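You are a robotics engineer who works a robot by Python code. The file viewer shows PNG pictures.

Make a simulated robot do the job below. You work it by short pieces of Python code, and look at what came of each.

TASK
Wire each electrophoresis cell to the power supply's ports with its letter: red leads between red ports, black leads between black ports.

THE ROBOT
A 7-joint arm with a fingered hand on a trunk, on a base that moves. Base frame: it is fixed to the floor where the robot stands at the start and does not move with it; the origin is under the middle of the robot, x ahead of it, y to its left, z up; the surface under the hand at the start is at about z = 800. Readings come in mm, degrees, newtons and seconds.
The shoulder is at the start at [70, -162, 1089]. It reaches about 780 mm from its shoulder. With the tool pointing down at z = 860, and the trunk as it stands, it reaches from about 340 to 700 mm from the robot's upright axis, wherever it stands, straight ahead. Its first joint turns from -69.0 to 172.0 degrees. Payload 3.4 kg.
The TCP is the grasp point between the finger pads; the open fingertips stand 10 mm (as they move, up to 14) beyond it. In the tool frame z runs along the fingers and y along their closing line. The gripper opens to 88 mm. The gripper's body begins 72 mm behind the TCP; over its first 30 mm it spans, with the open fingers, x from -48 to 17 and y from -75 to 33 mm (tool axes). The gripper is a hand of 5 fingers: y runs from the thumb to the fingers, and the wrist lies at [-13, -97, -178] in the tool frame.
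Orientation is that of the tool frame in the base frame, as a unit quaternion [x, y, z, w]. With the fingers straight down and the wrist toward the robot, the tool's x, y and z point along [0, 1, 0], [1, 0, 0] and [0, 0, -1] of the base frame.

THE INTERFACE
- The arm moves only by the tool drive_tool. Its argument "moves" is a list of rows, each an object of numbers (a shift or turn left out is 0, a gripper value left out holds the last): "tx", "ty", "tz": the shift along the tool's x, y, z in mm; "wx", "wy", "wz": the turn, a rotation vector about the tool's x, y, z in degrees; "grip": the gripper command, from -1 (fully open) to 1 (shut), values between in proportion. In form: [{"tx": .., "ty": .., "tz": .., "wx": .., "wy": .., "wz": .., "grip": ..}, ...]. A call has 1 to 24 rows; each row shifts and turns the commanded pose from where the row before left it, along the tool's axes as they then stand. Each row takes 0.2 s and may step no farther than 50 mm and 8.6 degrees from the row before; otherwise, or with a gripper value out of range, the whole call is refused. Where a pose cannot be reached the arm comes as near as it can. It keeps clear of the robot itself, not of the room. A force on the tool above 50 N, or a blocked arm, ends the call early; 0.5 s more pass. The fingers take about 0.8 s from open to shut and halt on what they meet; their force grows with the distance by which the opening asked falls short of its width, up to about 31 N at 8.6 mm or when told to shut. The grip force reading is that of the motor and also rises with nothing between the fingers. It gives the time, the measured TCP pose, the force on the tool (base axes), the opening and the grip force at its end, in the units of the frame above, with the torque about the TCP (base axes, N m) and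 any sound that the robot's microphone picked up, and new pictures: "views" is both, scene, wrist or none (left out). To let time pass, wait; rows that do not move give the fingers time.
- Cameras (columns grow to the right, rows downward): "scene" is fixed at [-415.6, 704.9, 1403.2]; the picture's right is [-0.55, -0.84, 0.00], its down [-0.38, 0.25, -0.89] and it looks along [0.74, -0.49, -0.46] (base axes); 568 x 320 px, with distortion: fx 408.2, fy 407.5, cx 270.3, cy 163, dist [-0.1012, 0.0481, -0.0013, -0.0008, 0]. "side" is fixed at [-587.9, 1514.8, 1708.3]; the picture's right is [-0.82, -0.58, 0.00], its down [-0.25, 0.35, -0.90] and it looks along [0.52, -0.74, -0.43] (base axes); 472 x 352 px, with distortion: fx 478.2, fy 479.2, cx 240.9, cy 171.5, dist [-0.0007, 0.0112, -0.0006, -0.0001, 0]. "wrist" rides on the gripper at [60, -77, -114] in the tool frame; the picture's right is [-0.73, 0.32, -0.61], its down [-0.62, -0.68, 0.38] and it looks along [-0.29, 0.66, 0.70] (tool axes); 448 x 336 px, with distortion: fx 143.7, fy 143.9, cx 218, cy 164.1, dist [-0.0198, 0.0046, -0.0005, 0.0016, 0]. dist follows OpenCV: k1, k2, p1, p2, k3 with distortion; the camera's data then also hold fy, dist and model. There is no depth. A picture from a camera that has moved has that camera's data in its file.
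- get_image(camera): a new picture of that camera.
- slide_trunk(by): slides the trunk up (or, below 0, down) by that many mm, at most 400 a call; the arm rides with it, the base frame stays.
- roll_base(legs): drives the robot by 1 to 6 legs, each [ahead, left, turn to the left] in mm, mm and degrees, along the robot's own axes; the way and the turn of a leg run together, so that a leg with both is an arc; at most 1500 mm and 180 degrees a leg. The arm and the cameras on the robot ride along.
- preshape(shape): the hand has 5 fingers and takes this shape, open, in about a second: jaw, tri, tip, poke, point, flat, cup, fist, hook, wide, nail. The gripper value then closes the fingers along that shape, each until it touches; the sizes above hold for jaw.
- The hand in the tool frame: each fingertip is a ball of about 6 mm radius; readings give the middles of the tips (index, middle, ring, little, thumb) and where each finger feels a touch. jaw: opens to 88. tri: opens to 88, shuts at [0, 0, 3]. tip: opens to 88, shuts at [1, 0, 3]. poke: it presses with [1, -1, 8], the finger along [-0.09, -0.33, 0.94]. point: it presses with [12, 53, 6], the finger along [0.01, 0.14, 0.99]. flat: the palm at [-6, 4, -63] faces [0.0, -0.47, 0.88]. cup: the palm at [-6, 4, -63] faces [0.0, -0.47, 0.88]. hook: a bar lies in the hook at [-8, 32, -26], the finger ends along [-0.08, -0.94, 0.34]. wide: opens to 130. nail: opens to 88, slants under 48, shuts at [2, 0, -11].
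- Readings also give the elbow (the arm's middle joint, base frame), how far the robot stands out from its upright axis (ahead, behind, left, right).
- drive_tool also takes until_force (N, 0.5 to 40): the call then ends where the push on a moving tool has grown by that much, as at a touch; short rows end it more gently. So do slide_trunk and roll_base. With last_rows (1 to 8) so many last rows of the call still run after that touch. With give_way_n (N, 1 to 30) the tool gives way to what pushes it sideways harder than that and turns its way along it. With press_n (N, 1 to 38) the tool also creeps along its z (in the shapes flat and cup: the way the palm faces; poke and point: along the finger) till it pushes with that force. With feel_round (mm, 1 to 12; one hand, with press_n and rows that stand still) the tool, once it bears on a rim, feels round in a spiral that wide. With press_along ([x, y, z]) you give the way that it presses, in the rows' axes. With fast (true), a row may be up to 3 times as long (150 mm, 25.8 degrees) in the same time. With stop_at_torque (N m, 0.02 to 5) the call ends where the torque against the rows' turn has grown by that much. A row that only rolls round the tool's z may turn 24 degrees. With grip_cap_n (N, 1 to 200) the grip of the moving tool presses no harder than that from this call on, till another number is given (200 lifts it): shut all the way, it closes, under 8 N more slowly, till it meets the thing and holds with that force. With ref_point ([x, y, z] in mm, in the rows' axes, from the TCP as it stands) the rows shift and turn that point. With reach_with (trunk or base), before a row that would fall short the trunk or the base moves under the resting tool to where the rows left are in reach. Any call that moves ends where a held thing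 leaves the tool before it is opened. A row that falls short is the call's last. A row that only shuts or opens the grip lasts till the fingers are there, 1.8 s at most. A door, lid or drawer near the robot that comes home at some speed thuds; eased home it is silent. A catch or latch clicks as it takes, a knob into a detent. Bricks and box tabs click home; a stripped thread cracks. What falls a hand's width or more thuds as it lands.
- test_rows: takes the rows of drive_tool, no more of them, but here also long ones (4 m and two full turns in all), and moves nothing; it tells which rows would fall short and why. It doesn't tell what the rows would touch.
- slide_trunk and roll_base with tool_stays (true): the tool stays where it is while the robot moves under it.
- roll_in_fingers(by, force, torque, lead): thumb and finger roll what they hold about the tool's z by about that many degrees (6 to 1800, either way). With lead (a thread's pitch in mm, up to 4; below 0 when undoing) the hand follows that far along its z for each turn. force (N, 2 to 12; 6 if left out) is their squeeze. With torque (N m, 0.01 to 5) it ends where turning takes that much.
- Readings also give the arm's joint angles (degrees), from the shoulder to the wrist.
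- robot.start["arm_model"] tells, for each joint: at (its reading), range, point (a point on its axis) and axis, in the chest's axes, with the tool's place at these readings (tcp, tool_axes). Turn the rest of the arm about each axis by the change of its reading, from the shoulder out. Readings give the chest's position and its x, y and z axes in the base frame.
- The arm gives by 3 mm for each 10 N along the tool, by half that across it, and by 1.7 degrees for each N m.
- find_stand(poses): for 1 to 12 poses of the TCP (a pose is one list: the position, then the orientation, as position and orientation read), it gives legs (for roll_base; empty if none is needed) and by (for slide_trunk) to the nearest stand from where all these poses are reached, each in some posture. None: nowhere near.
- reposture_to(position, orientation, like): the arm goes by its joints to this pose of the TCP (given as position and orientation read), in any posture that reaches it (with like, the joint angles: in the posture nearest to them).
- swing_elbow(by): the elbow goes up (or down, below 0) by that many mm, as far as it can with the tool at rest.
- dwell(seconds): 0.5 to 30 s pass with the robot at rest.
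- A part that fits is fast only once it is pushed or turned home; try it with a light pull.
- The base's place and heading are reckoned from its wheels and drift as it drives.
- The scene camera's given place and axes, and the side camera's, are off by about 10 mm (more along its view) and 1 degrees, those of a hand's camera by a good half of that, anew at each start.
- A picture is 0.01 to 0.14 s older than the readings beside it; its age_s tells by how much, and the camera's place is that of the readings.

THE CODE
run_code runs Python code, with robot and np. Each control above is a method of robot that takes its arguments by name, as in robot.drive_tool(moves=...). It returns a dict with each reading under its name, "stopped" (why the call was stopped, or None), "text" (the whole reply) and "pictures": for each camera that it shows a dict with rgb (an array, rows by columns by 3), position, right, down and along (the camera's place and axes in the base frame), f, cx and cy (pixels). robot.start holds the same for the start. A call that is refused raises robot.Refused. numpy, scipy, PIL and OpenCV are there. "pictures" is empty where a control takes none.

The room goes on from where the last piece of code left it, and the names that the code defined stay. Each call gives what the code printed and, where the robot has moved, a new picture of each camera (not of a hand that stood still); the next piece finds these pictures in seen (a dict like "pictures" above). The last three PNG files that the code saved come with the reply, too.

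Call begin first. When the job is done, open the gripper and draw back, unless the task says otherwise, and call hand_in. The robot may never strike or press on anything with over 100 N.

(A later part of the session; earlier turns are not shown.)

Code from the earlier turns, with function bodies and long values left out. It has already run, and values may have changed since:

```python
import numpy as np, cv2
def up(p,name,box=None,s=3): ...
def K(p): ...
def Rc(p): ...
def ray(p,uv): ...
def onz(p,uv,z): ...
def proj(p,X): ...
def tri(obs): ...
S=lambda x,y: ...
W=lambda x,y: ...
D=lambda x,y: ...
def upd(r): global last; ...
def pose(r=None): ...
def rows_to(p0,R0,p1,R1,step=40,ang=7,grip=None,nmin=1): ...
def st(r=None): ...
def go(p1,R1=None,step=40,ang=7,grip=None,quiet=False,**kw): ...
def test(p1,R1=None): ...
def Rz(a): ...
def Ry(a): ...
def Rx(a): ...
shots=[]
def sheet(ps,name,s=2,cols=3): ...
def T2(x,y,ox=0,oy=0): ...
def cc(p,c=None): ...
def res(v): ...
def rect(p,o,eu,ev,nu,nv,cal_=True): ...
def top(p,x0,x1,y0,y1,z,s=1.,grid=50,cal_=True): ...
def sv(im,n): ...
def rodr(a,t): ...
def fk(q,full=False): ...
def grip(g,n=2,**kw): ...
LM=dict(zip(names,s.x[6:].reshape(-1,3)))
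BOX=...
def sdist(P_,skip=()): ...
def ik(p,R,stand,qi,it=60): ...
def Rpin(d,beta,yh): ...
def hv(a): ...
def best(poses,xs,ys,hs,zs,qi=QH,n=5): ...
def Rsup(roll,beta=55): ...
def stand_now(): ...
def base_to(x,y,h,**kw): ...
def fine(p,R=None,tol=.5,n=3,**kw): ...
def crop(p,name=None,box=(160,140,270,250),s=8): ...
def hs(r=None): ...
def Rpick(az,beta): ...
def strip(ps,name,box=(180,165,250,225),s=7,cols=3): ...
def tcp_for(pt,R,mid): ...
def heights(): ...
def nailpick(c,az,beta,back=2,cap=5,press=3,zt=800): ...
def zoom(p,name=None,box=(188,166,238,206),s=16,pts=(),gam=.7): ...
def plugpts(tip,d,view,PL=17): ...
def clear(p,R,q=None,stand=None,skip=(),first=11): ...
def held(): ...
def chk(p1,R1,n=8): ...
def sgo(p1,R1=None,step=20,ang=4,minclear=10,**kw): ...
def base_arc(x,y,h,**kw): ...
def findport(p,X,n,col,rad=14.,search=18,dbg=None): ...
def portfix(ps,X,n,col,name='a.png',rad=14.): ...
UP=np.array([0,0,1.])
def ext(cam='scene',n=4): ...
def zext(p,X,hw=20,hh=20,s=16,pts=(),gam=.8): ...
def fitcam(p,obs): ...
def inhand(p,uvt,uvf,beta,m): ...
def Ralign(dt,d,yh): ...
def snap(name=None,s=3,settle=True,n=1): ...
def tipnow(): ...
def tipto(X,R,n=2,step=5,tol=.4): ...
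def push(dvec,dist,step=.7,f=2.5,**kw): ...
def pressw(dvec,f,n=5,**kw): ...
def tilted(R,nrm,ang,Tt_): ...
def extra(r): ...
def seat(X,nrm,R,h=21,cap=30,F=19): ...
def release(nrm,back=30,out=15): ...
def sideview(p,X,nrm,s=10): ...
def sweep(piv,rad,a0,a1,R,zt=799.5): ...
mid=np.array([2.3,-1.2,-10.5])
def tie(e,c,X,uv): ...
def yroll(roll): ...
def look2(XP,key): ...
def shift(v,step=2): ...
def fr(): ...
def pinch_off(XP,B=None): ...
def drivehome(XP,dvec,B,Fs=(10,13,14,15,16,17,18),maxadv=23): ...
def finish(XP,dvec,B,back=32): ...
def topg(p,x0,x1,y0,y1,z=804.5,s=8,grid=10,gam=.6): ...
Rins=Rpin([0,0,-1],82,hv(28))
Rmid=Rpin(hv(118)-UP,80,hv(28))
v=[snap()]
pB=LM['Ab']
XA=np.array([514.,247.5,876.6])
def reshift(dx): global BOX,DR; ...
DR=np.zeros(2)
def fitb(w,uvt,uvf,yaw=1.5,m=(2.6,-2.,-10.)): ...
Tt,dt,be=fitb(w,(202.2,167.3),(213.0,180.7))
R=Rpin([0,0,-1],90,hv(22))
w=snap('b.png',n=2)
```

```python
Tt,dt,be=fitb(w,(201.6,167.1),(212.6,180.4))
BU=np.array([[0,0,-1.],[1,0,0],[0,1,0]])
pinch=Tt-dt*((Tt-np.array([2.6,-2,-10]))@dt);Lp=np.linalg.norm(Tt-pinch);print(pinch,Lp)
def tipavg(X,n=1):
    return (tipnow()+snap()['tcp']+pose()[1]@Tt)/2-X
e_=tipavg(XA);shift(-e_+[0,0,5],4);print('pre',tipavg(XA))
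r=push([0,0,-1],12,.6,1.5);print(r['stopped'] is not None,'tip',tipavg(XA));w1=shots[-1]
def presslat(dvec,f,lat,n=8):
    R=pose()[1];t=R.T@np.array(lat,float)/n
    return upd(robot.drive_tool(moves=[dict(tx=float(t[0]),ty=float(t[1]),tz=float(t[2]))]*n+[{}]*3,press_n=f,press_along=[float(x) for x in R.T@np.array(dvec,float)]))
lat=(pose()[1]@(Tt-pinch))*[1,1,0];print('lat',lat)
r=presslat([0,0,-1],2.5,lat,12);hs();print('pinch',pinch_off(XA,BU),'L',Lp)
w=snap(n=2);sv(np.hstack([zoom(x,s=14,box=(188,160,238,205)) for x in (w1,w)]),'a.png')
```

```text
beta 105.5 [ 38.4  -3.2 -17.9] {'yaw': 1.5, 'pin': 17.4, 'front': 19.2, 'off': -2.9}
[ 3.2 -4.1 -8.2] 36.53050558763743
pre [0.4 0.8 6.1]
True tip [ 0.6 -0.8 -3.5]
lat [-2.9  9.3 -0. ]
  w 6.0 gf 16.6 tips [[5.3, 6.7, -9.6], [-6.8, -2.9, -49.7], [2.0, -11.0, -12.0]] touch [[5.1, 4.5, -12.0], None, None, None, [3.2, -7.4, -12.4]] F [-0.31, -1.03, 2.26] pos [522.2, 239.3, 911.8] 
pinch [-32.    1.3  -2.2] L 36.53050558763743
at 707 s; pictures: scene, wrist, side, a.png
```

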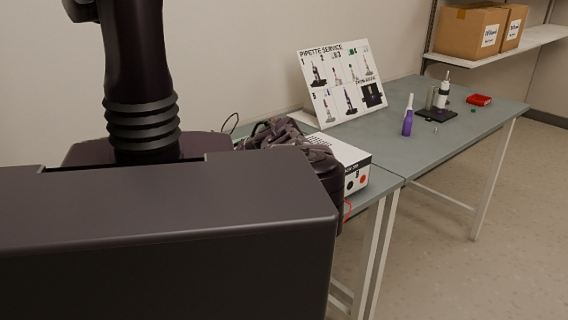

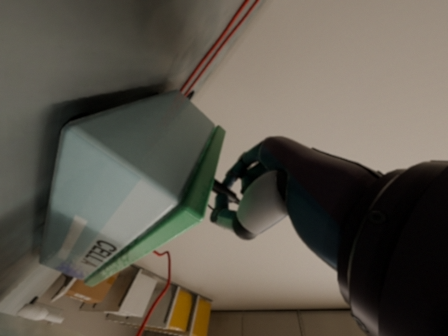

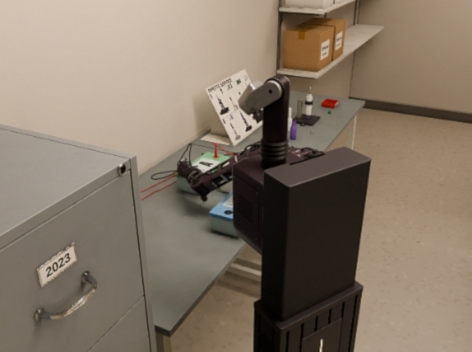

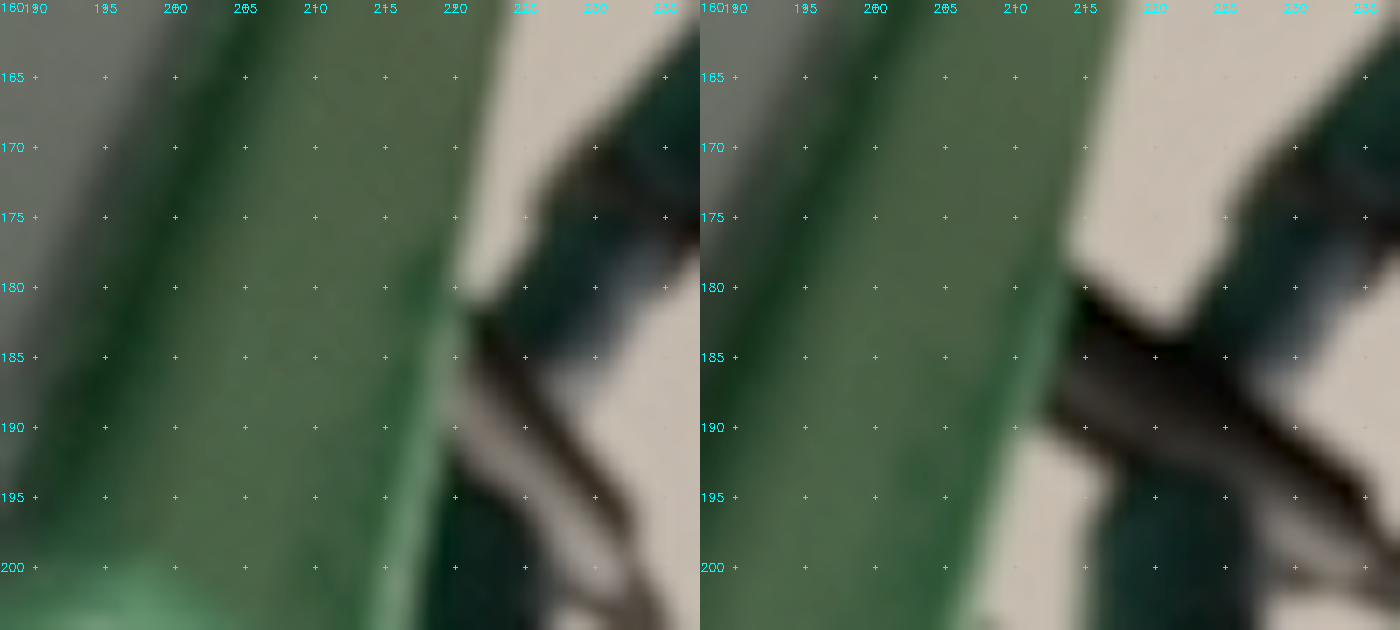

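```python
pinch=np.array([3.2,-3.5,-9.5])
r=upd(robot.drive_tool(moves=[dict(wy=1.6)]*10+[{}]*2,ref_point=[float(x) for x in pinch],press_n=2.5,press_along=[float(x) for x in pose()[1].T@[0,0,-1]]))
hs();w=snap(n=2);print('pinch',pinch_off(XA,BU),BU@(w['tcp']+w['R']@pinch-XA))
sv(np.hstack([zoom(w,s=13,box=(183,160,243,210),pts=proj(cc(w),[XA])),sideview(w,XA,UP)]),'a.png')
```

```text
w 5.3 gf 14.9 tips [[3.0, 5.5, -10.4], [-6.8, -2.9, -49.7], [2.0, -11.0, -12.0]] touch [[3.0, 4.1, -11.1], None, None, None, [4.3, -7.9, -11.2]] F [-0.46, -0.86, 2.0] pos [522.1, 239.7, 905.5] 
pinch [-28.2   1.    0.3] [-29.5  -0.1   1.3]
at 710 s; pictures: scene, wrist, side, a.png
```

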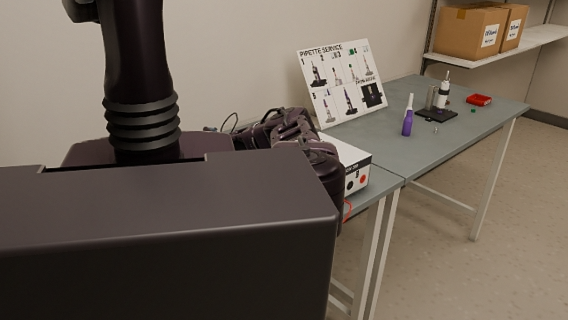

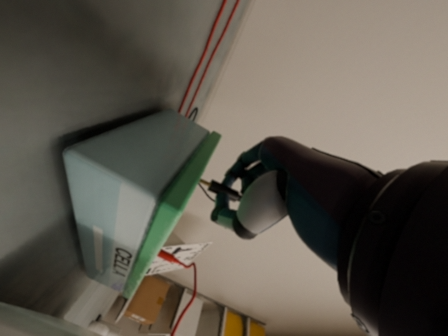

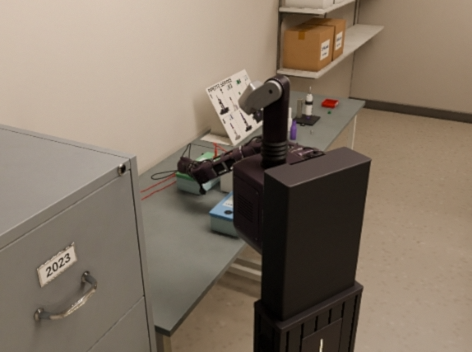

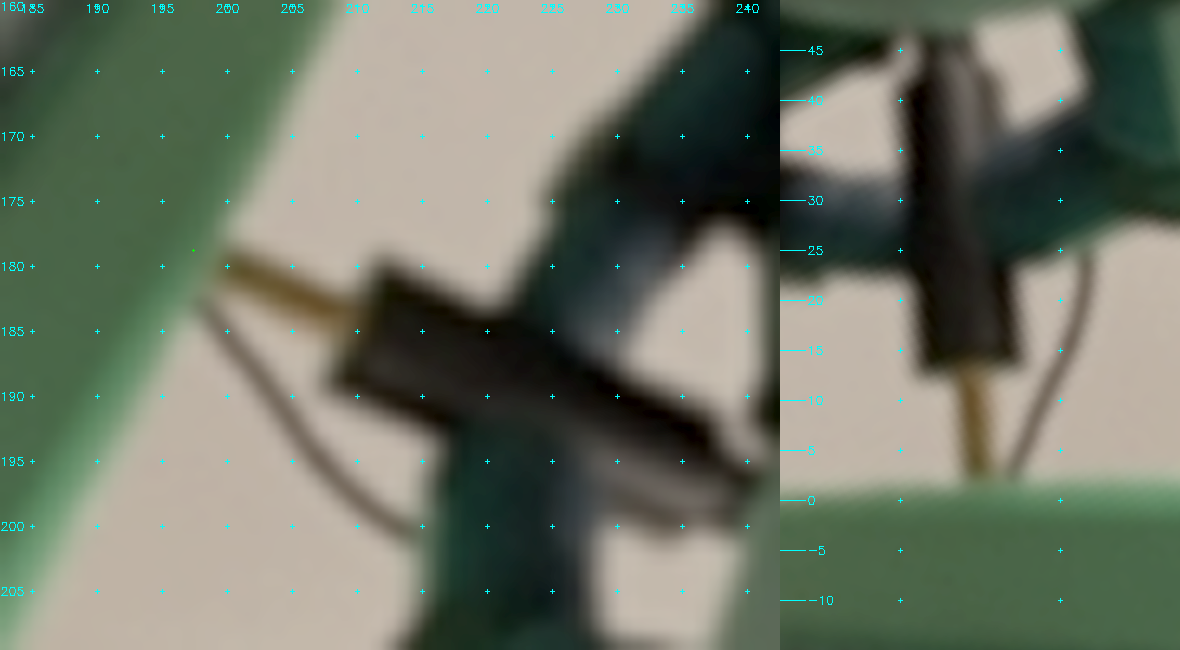

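```python
shift(hv(-124)*2,1)
grip(1,1,grip_cap_n=24)
ok=drivehome(XA,[0,0,-1],BU,Fs=(10,13,14,14,15,16,17,18),maxadv=18);print(ok)
w=snap(n=2);sv(np.hstack([zoom(w,s=13,box=(183,160,243,210),pts=proj(cc(w),[XA])),sideview(w,XA,UP)]),'a.png')
```

```text
10 pinch [-24.3  -0.9  -1.3] F [-3.8 -0.7 -0.9] w 3.2 gf 23.8 touch [[3.1, 5.5, -10.1], None, [4.9, -7.4, -10.6]] []
13 pinch [-20.4  -0.3  -1.3] F [-8.8 -0.5 -1. ] w 3.2 gf 23.4 touch [[3.6, 5.1, -10.2], None, [3.1, -6.3, -10.9]] []
14 pinch [-15.7  -1.   -1.4] F [-10.   -1.3  -1.2] w 3.2 gf 23.8 touch [[3.0, 4.0, -11.4], None, [3.0, -7.2, -10.8]] ['heard: snap']
True
at 715 s; pictures: scene, wrist, side, a.png
```

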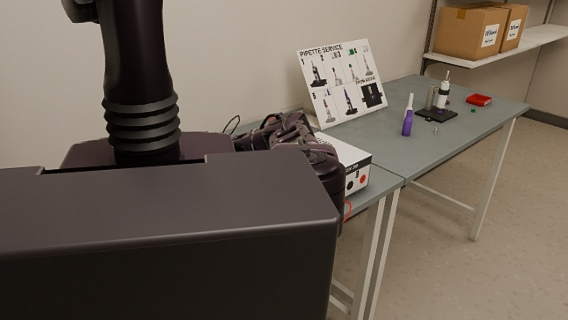

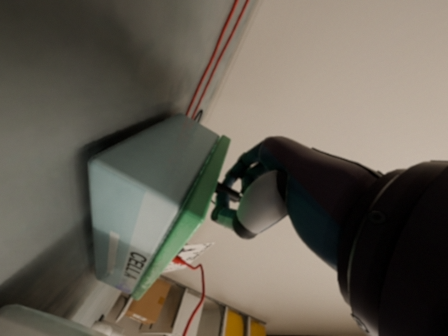

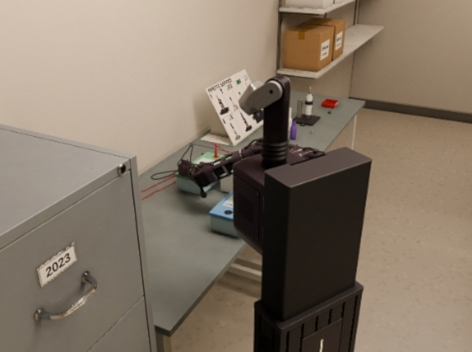

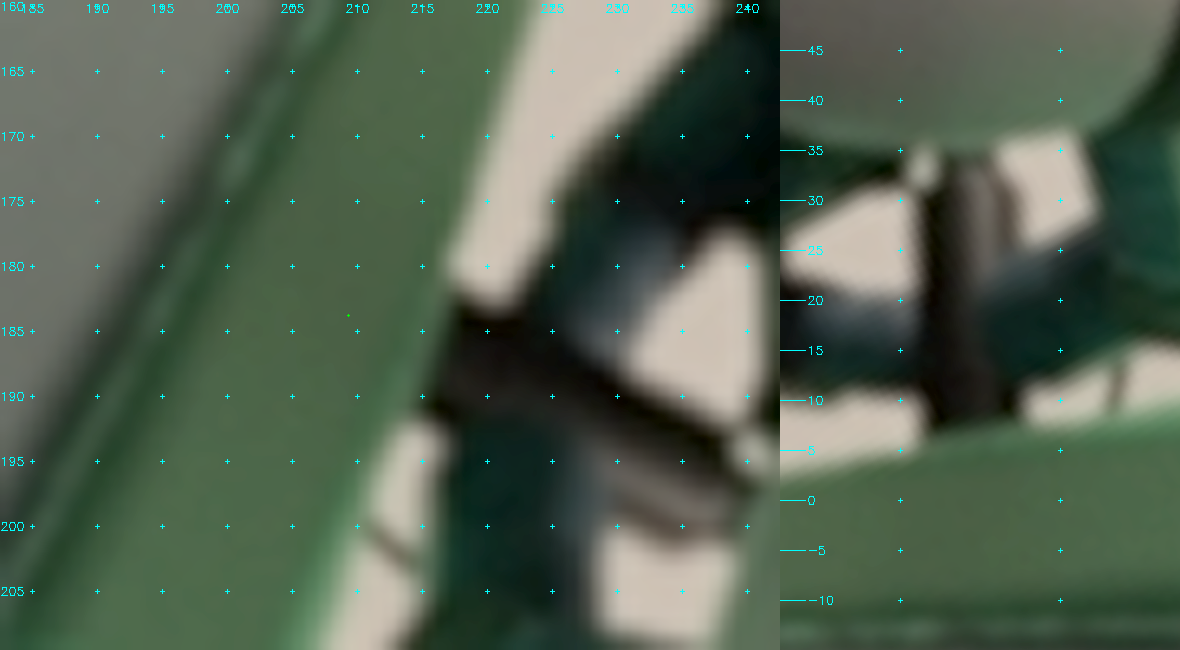

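```python
finish(XA,[0,0,-1],BU)
sgo(pose()[0]+[0,0,25],step=8,minclear=5)
w=snap(n=3);sv(sideview(w,XA,UP),'a.png')
sgo(pose()[0]+[-10,20,120],step=15)
upd(robot.slide_trunk(by=120))
sgo([500,330,1080],Rpick(100,85),step=20)
base_arc(-60,150,0)
sgo([570,0,1050],Rpick(100,88),step=20)
b=snap('b.png',n=2);sv(topg(b,440,840,-250,330,802,2,50),'c.png')
```

```text
home [-15.6  -1.8  -1.6] [-11.3  -1.7  -1.4] []
pull [-16.8  -1.5  -2. ] [ 0.2 -3.6 -0.4] []
  w 26.1 gf 0.0 tips [[2.5, 18.8, -11.2], [-7.0, -3.0, -40.2], [1.8, -18.9, -10.8]] touch None F [-0.41, 0.16, -0.11] pos [519.9, 237.9, 895.5] 
at [507.1 267.3 923.7] J [  84.   18. -113.   74.    2.  -62.   32.] clear ((50.6, 'table', 17), 19, np.float64(0.0)) w 25.7 gf 0.2
at [ 498.6  288.6 1044.2] J [  97.   21. -109.   87.   16.  -69.   21.] clear ((62.0, 'cellB', 17), 12, np.float64(0.0)) w 25.7 gf 0.0
pos [ 498.   331.4 1081.8] F [-0.1  0.1 -0.1] w 25.7 gf 0.0 J [ 85.  19. -79.  52.  85. -57.   1.] stop None
   err 3.0 mm 0.3 deg
at [ 498.   331.4 1081.8] J [ 85.  19. -79.  52.  85. -57.   1.] clear ((192.4, 'table', 33), 15, np.float64(0.0)) w 25.7 gf 0.0
base [-61.4, 140.1, -0.8] None tcp [613.5, 83.4, 1081.2] w 25.7
at [ 570.     1.3 1049.6] J [ 82.  37. -85.  81.  63. -58.  40.] clear ((196.7, 'wall', 14), 25, np.float64(0.0)) w 25.7 gf 0.1
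at 744 s; pictures: scene, wrist, side, a.png, b.png, c.png
```

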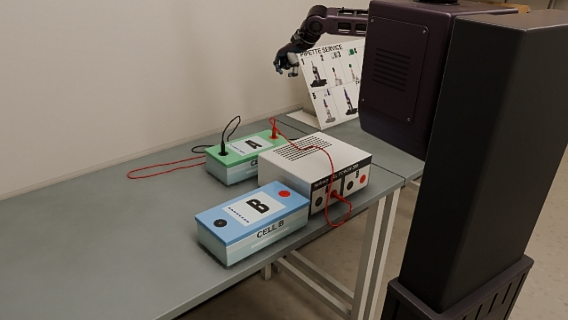

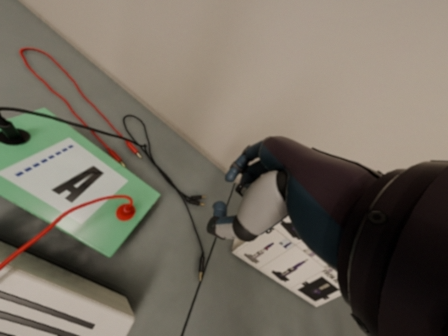

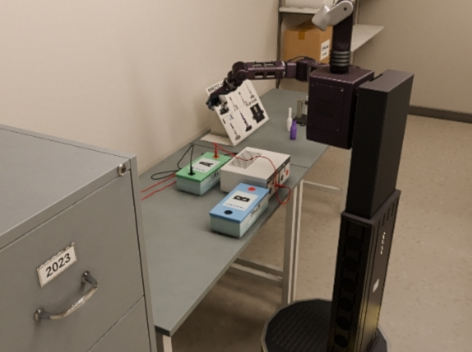

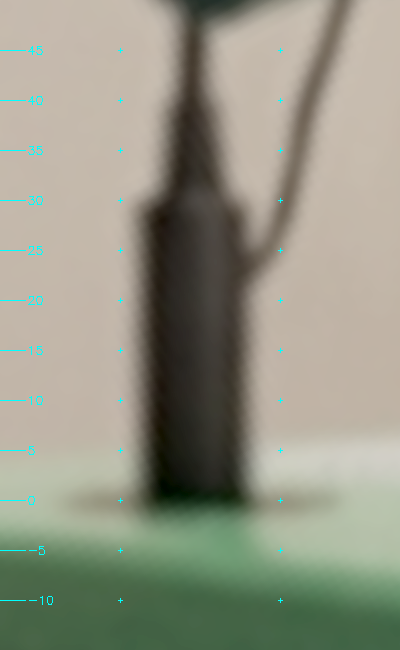

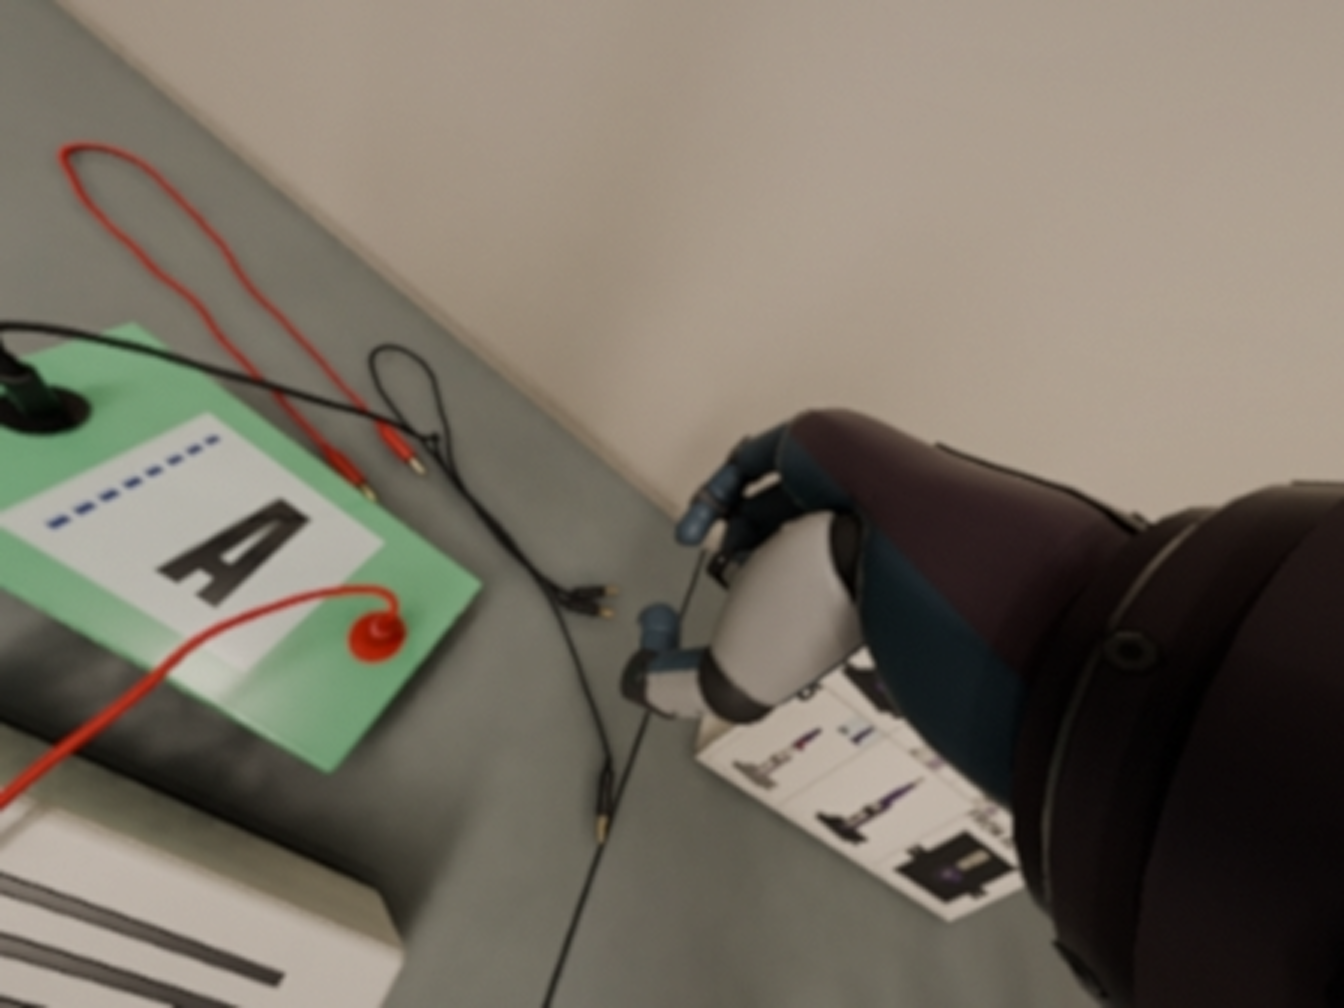

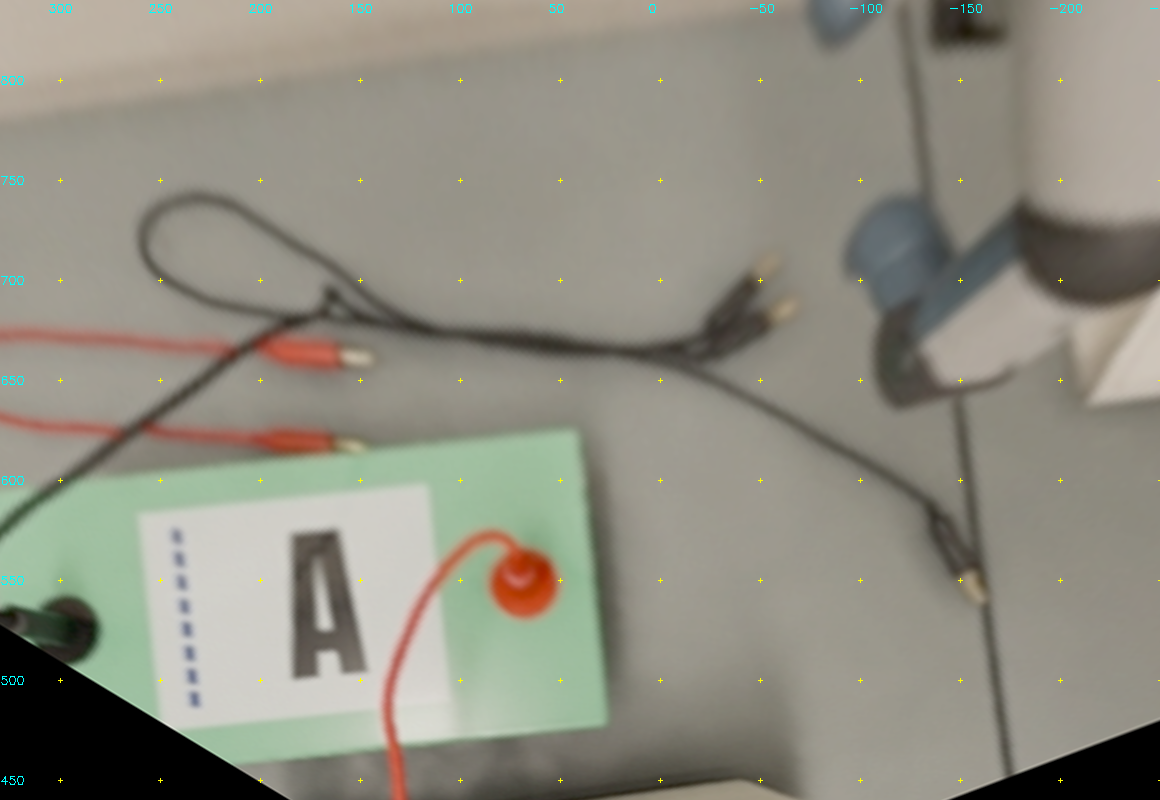

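```python
X=findport(b,LM['Ar']+np.r_[DR,0],UP,'r')[0];print(X)
reshift([0,-7])
base_arc(-20,140,-1,tool_stays=True)
R=Rpick(100,75)
sgo([640,-60,900],R,step=12)
a=snap('b.png',n=4)
sv(topg(a,630,730,-70,200,802,5,50),'a.png')
```

```text
[534.8  64.4 876.8]
base [-19.4, 141.4, -0.9] None tcp [570.2, 1.3, 1050.0] w 25.7
at [638.8 -59.7 901.3] J [ 64.  29. -74.  41.  91. -38.  -5.] clear ((72.7, 'card', 22), 26, np.float64(0.0)) w 25.7 gf 0.0
at 750 s; pictures: scene, wrist, side, b.png, a.png
```

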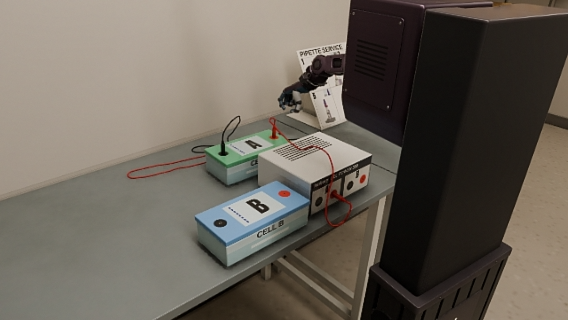

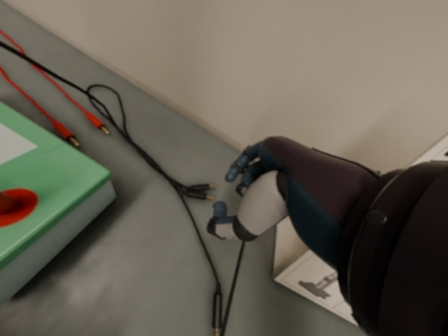

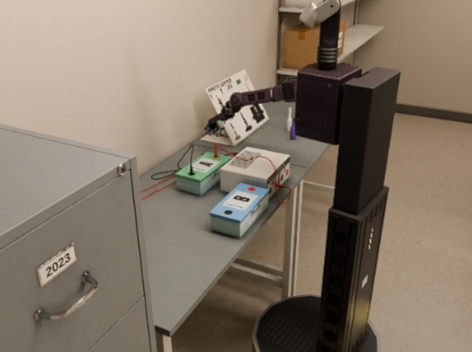

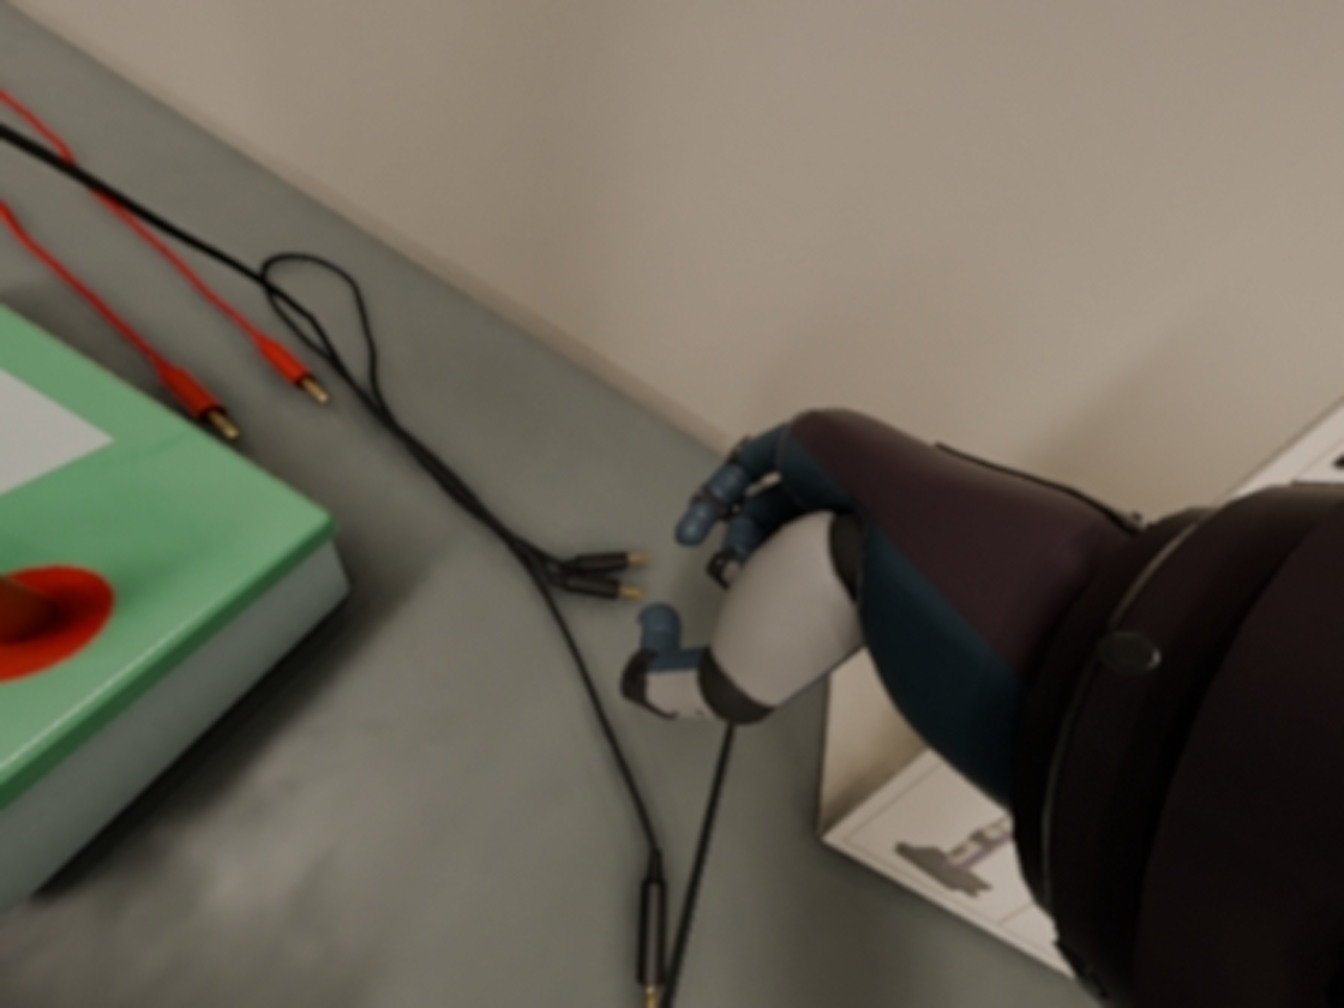

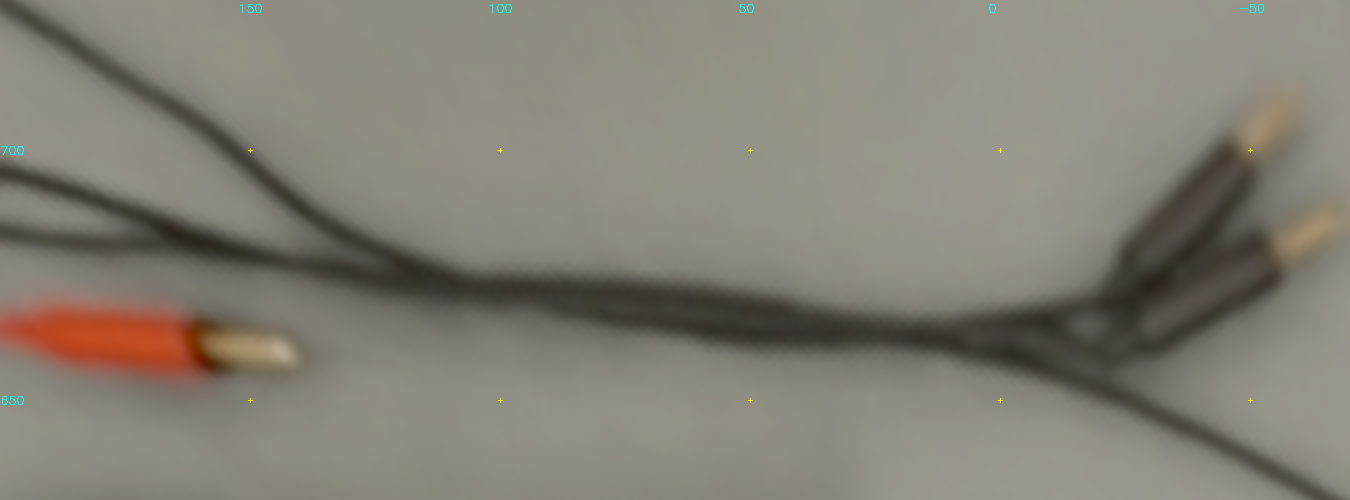

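```python
sgo([575,-140,900],Rpick(100,90),step=15)
upd(robot.preshape(shape='poke'))
Rk=Rpick(100,90)
sgo([570,-185,870],Rk,step=10)
a=snap(n=2);sv(topg(a,520,620,-190,-90,804.5,7),'a.png')
```

```text
at [ 573.9 -141.6  898.1] J [ 64.  49. -87.  72.  64. -34.  23.] clear ((74.1, 'card', 14), 43, np.float64(0.0)) w 25.7 gf 0.0
at [ 571.5 -185.   870.7] J [ 61.  49. -86.  62.  77. -29.   7.] clear ((60.0, 'card', 14), 48, np.float64(0.0)) w 0.0 gf 0.1
at 755 s; pictures: scene, wrist, side, a.png
```

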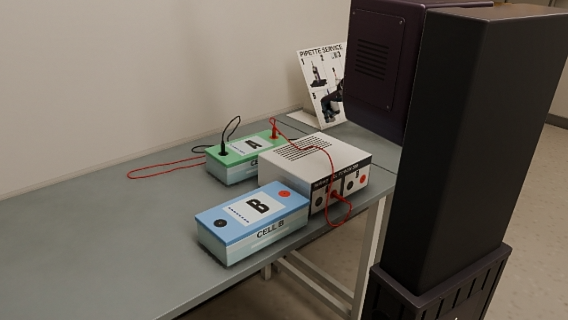

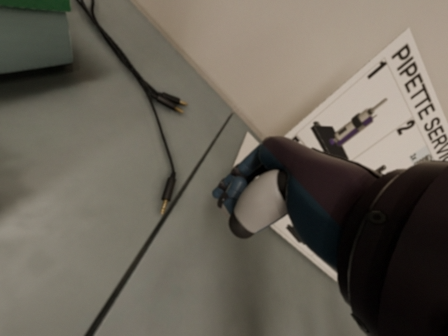

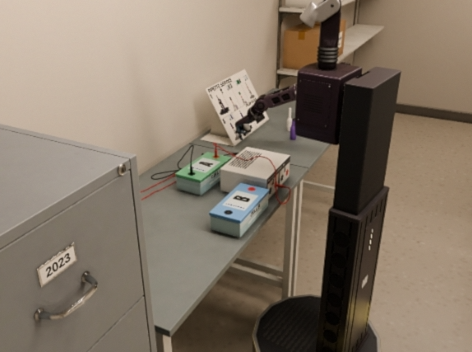

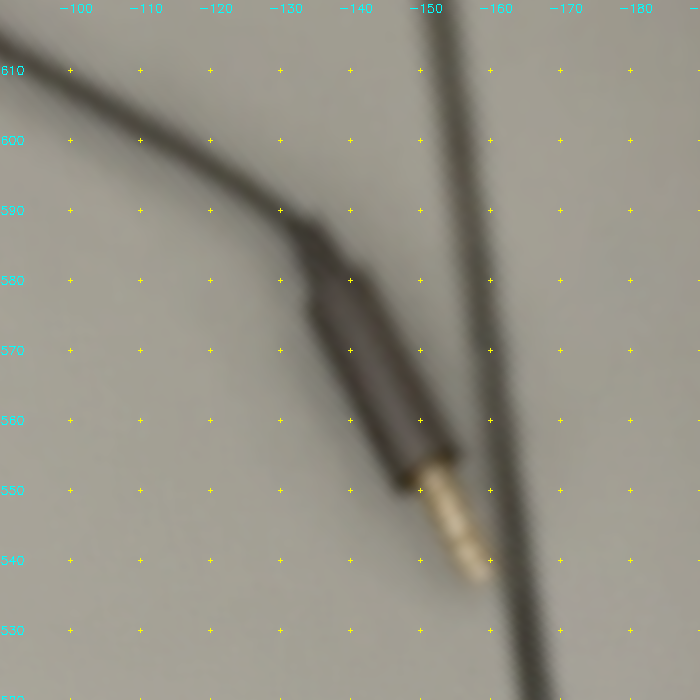

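```python
sweep((588,-133.5),46,230,150,Rk)
shift([10,-15,50],10)
a=snap(n=2);sv(topg(a,520,620,-160,-60,804.5,7),'a.png')
```

```text
touch z [ 559.6 -167.7  803.1] stopped in row 14: the force on the tool changed by as much as was asked; the commanded pose now lies on the row's line, as far along as the tool got
None
at 767 s; pictures: scene, wrist, side, a.png
```

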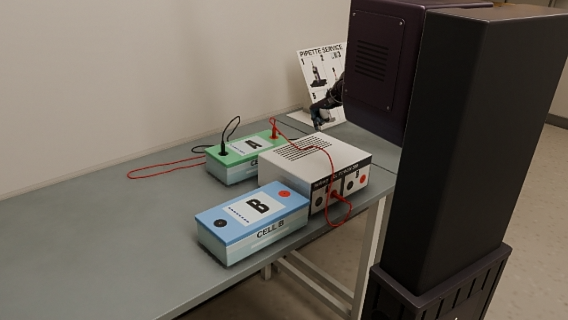

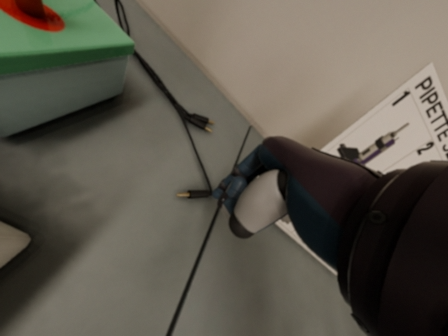

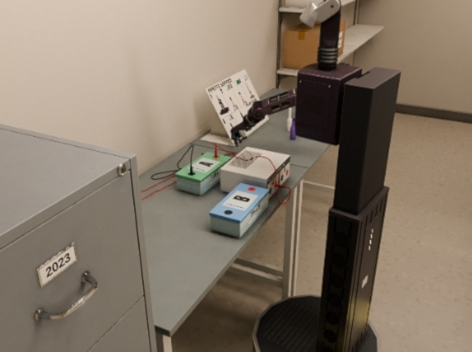

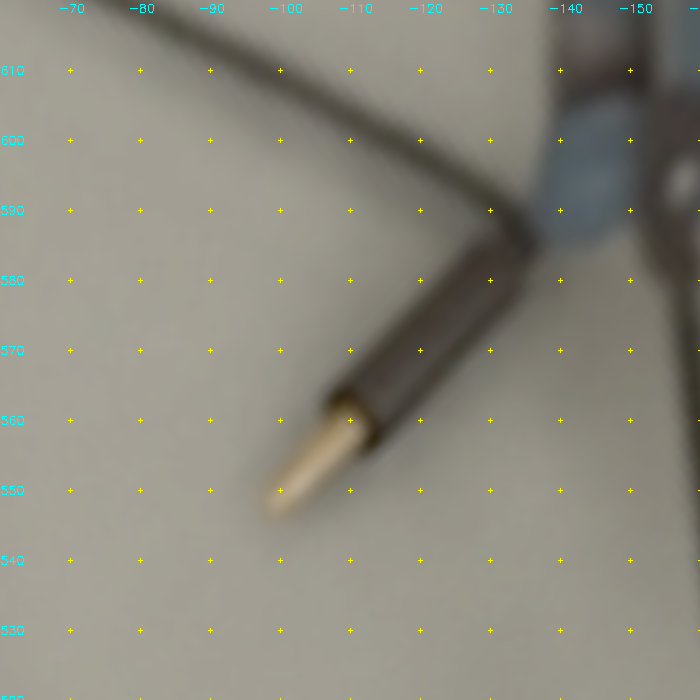

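```python
sgo([540,-110,950],Rpick(110,88),step=15)
upd(robot.preshape(shape='nail'));grip(0.5,2)
base_arc(-60,-20,10,tool_stays=True)
base_arc(-60,-110,15,tool_stays=True);st()
R=Rpick(136,77);pk=tcp_for([572,-122,803],R,mid);print(chk(pk,R),test(pk,R)[:100])
sgo(pk+[0,0,44]-22*hv(136),R,step=12,ang=3)
b=snap(n=3);sv(topg(b,530,610,-160,-80),'a.png')
```

```text
at [ 540.1 -110.8  950.6] J [ 67.  56. -83.  88.  70. -41.  16.] clear ((74.4, 'ps', 17), 41, np.float64(0.0)) w 0.0 gf 0.0
base [-61.9, -25.8, 10.0] None tcp [537.9, -111.4, 950.9] w 22.4
base [-60.9, -106.7, 15.2] None tcp [538.7, -111.6, 949.4] w 22.4
pos [ 538.7 -111.6  949.4] F [-0.3  1.1  0.8] w 22.4 gf 0.0 J [ 64.  45. -80.  93.  44. -56.  53.] stop None
((40.7, 'card', 15), 3, np.float64(18.8)) would fall short: row 2 (row 2: the arm is stretched; short by 5.0 mm and 1.0 degrees; the last pose
at [ 589.4 -136.2  836.8] J [ 58.  22. -64.  22. 108. -48. -52.] clear ((20.5, 'card', 15), 10, np.float64(1.2)) w 22.4 gf 0.1
at 781 s; pictures: scene, wrist, side, a.png
```

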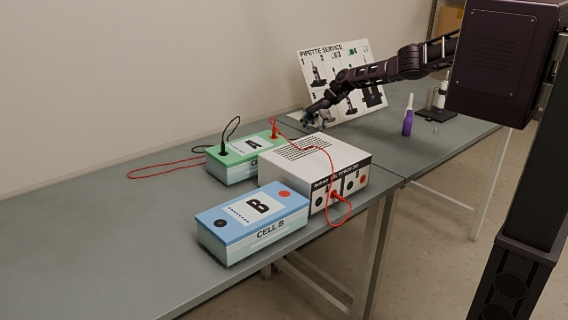

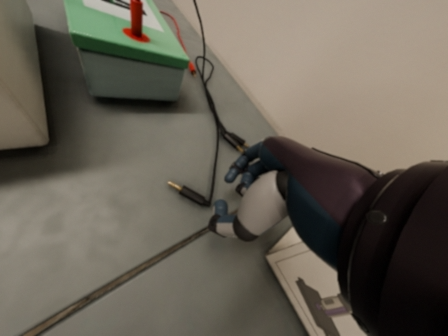

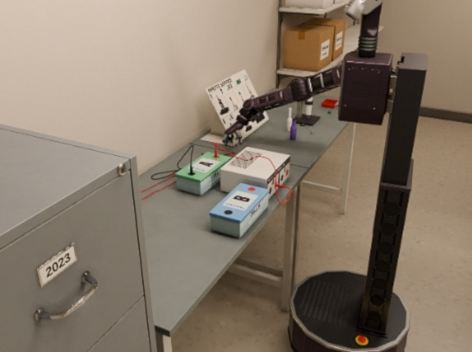

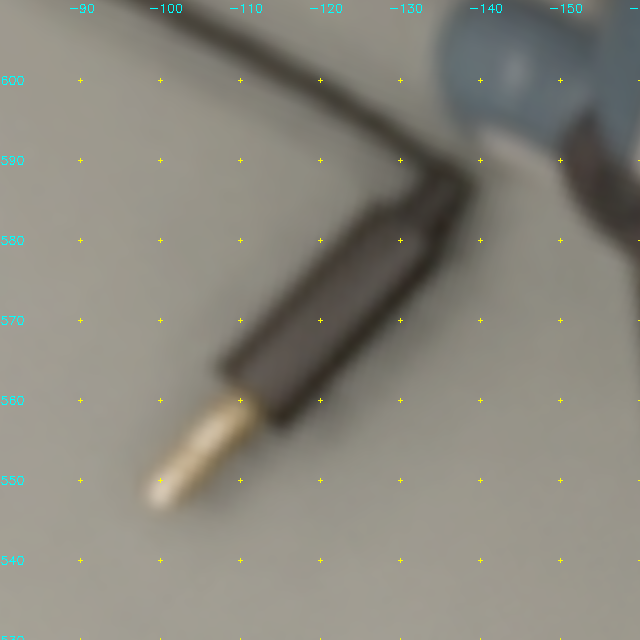

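```python
p,R=pose()
go(p+[-15,0,15],R,step=10)
r=upd(robot.slide_trunk(by=-80,tool_stays=True));st();print(r['stopped'],stand_now())
Rk_=Rpick(137,77)
print(test(tcp_for(np.array([570.8,-121.5,797])-2*hv(137),Rk_,mid),Rk_))
print(chk(tcp_for(np.array([570.8,-121.5,830])-2*hv(137),Rk_,mid),Rk_))
w=snap('a.png')
sv(topg(w,520,740,-170,30,s=4,grid=20),'b.png')
```

```text
pos [ 574.5 -137.3  851. ] F [-0.5  0.2 -0.6] w 22.4 gf 0.1 J [ 57.  32. -72.  44. 105. -42. -36.] stop None
   err 1.4 mm 0.1 deg
pos [ 573.4 -136.3  852.4] F [-0.1 -0.2  0.8] w 22.4 gf 0.1 J [ 64.  41. -76.  61. 100. -45. -20.] stop None
None (-60.9, -106.7, 15.2, 1189.2)
every row is in reach
fingertips at the last pose, as now bent (base frame): [[586.0, -110.0, 797.0], [583.0, -135.0, 823.0], [592.0, -148.0, 826.0], [599.0, -156.0, 829.0], [563.0, -136.0, 797.0]]
((35.2, 'card', 15), 36, np.float64(0.0))
at 785 s; pictures: scene, wrist, side, a.png, b.png
```

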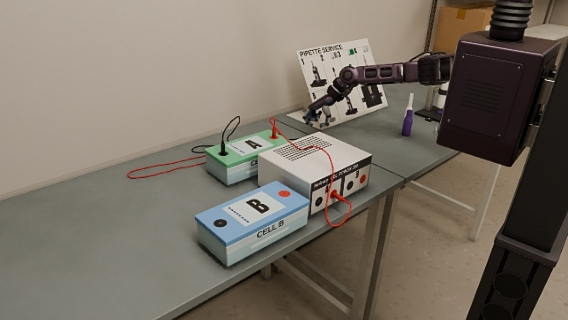

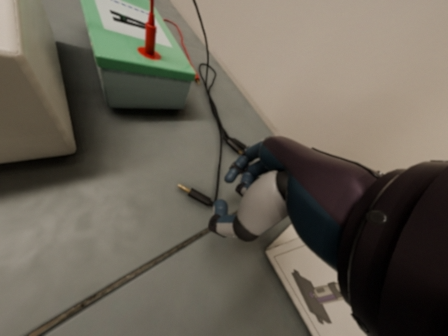

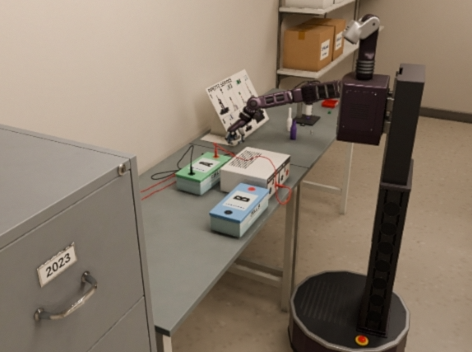

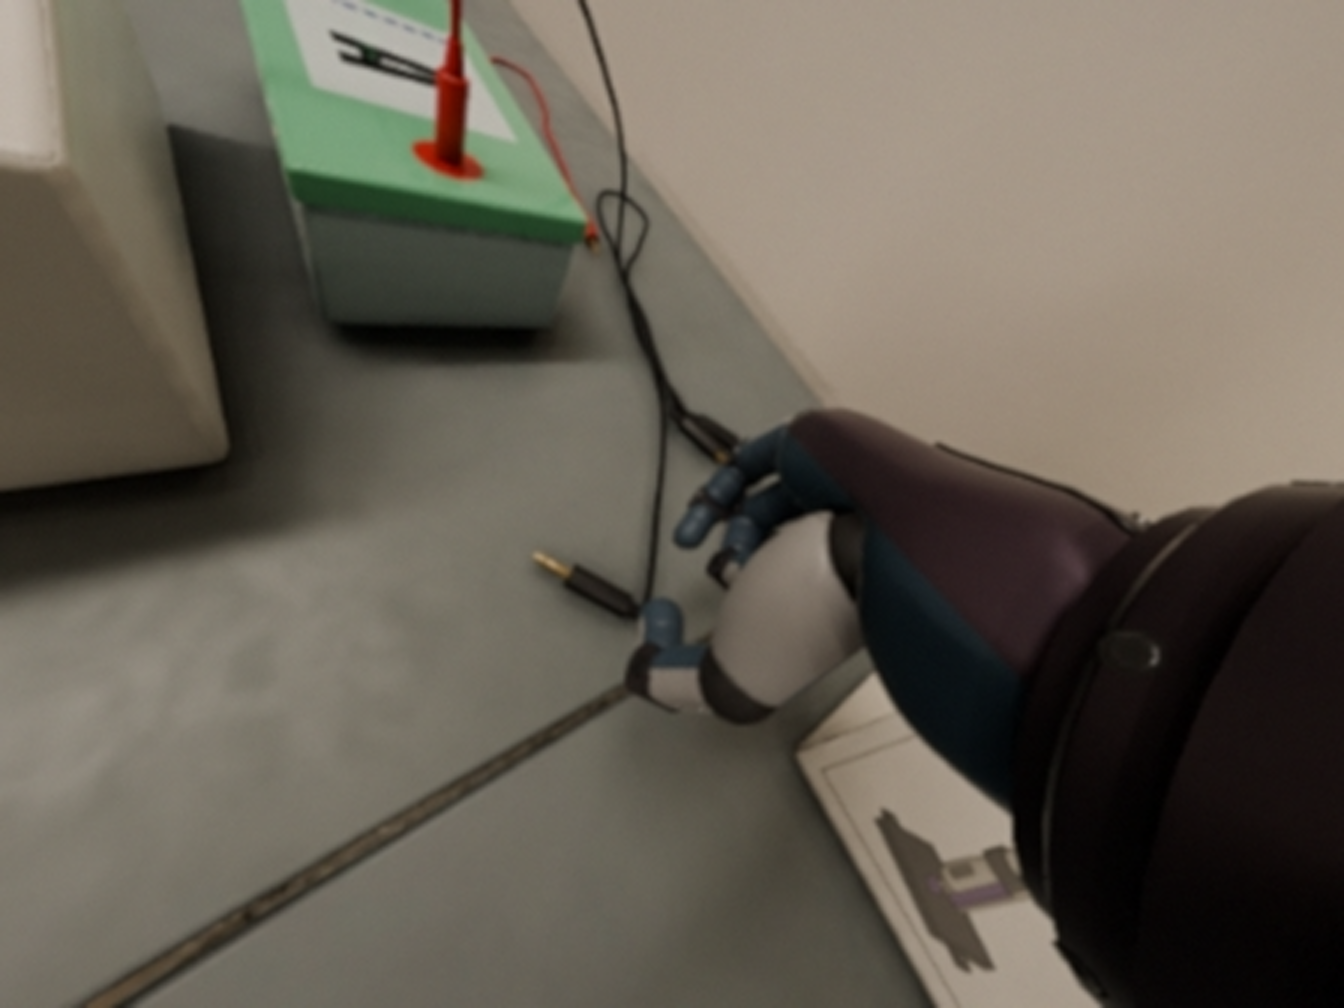

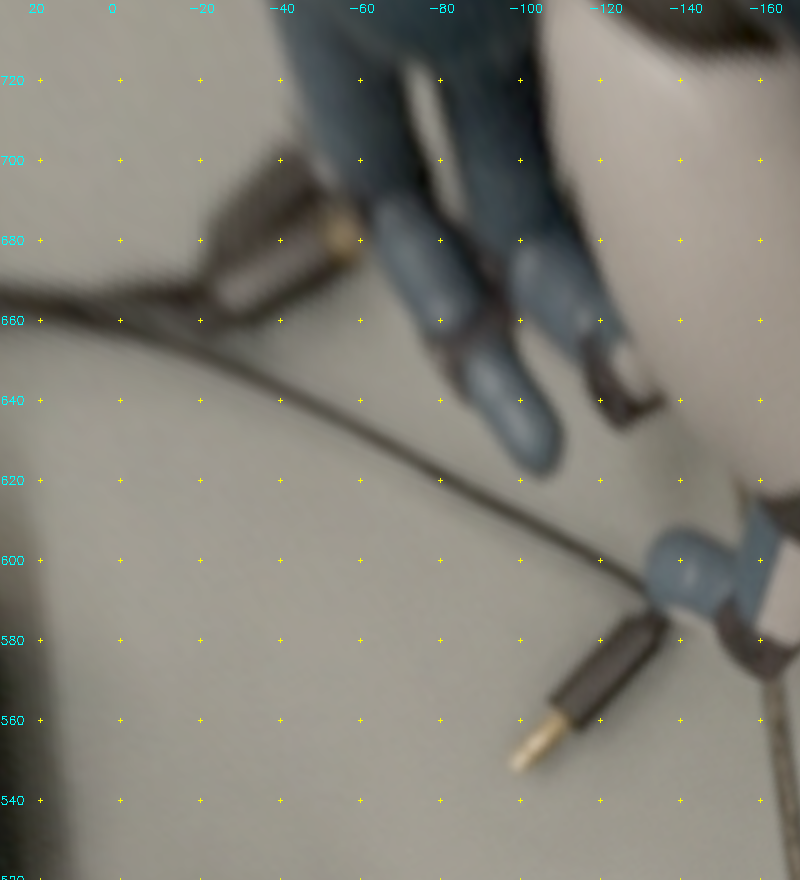

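```python
nailpick((571.4,-121.5),137,77,back=2,zt=799)
grip(1,3,grip_cap_n=16);hs()
shift([0,0,24],4);hs()
w=snap();zoom(w,'a.png',box=(170,150,240,210),s=12)
```

```text
approach err [ 0.7 -0.3  0.4]
pos [ 573.5 -121.9  795.5] F [0.  0.5 0.1] w 23.4 gf 0.0 J [ 58.  34. -73.  49. 102. -43. -31.] stop stopped in row 14: the force on the tool changed by as much as was asked; the commanded pose now lies on the row's line, as far along as the tool got
   err 9.2 mm 0.2 deg
  w 22.7 gf 0.1 tips [[2.8, 17.3, -11.2], [-6.5, -3.1, -39.2], [0.3, -17.0, -12.1]] touch [[-2.2, 12.8, -4.5], None, None, None, [-1.7, -15.4, -4.8]] F [-0.19, -0.41, 2.6] pos [573.3, -121.8, 795.3] 
[806.9, 832.0, 835.1, 837.8, 807.1]
  w 8.3 gf 4.7 tips [[3.0, 7.7, -10.8], [-6.6, -2.2, -45.4], [2.4, -12.9, -12.6]] touch [[1.3, 5.7, -10.9], None, None, None, [1.1, -8.5, -10.5]] F [-0.07, -0.23, 2.81] pos [573.0, -121.8, 794.3] 
[805.5, 837.0, 840.3, 843.0, 807.1]
  w 8.4 gf 5.4 tips [[3.0, 7.7, -10.8], [-7.2, -2.5, -48.3], [2.4, -12.9, -12.6]] touch [[1.9, 5.1, -9.8], None, None, None, [1.3, -7.7, -9.6]] F [-0.12, -0.2, 3.75] pos [573.0, -121.8, 794.3] 
  w 7.1 gf 16.1 tips [[3.5, 6.2, -11.2], [-7.4, -2.3, -48.8], [1.3, -11.2, -12.8]] touch [[1.7, 4.4, -11.0], None, None, None, [2.3, -7.4, -12.2]] F [-0.12, -0.53, 3.15] pos [573.0, -121.8, 794.0] 
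  w 6.2 gf 7.6 tips [[3.1, 7.0, -10.2], [-7.4, -2.3, -48.8], [2.5, -12.5, -12.0]] touch [[2.9, 3.7, -10.3], None, None, None, [2.1, -7.8, -11.6]] F [0.5, 0.7, -0.2] pos [574.1, -122.7, 817.0]
at 796 s; pictures: scene, wrist, side, a.png
```

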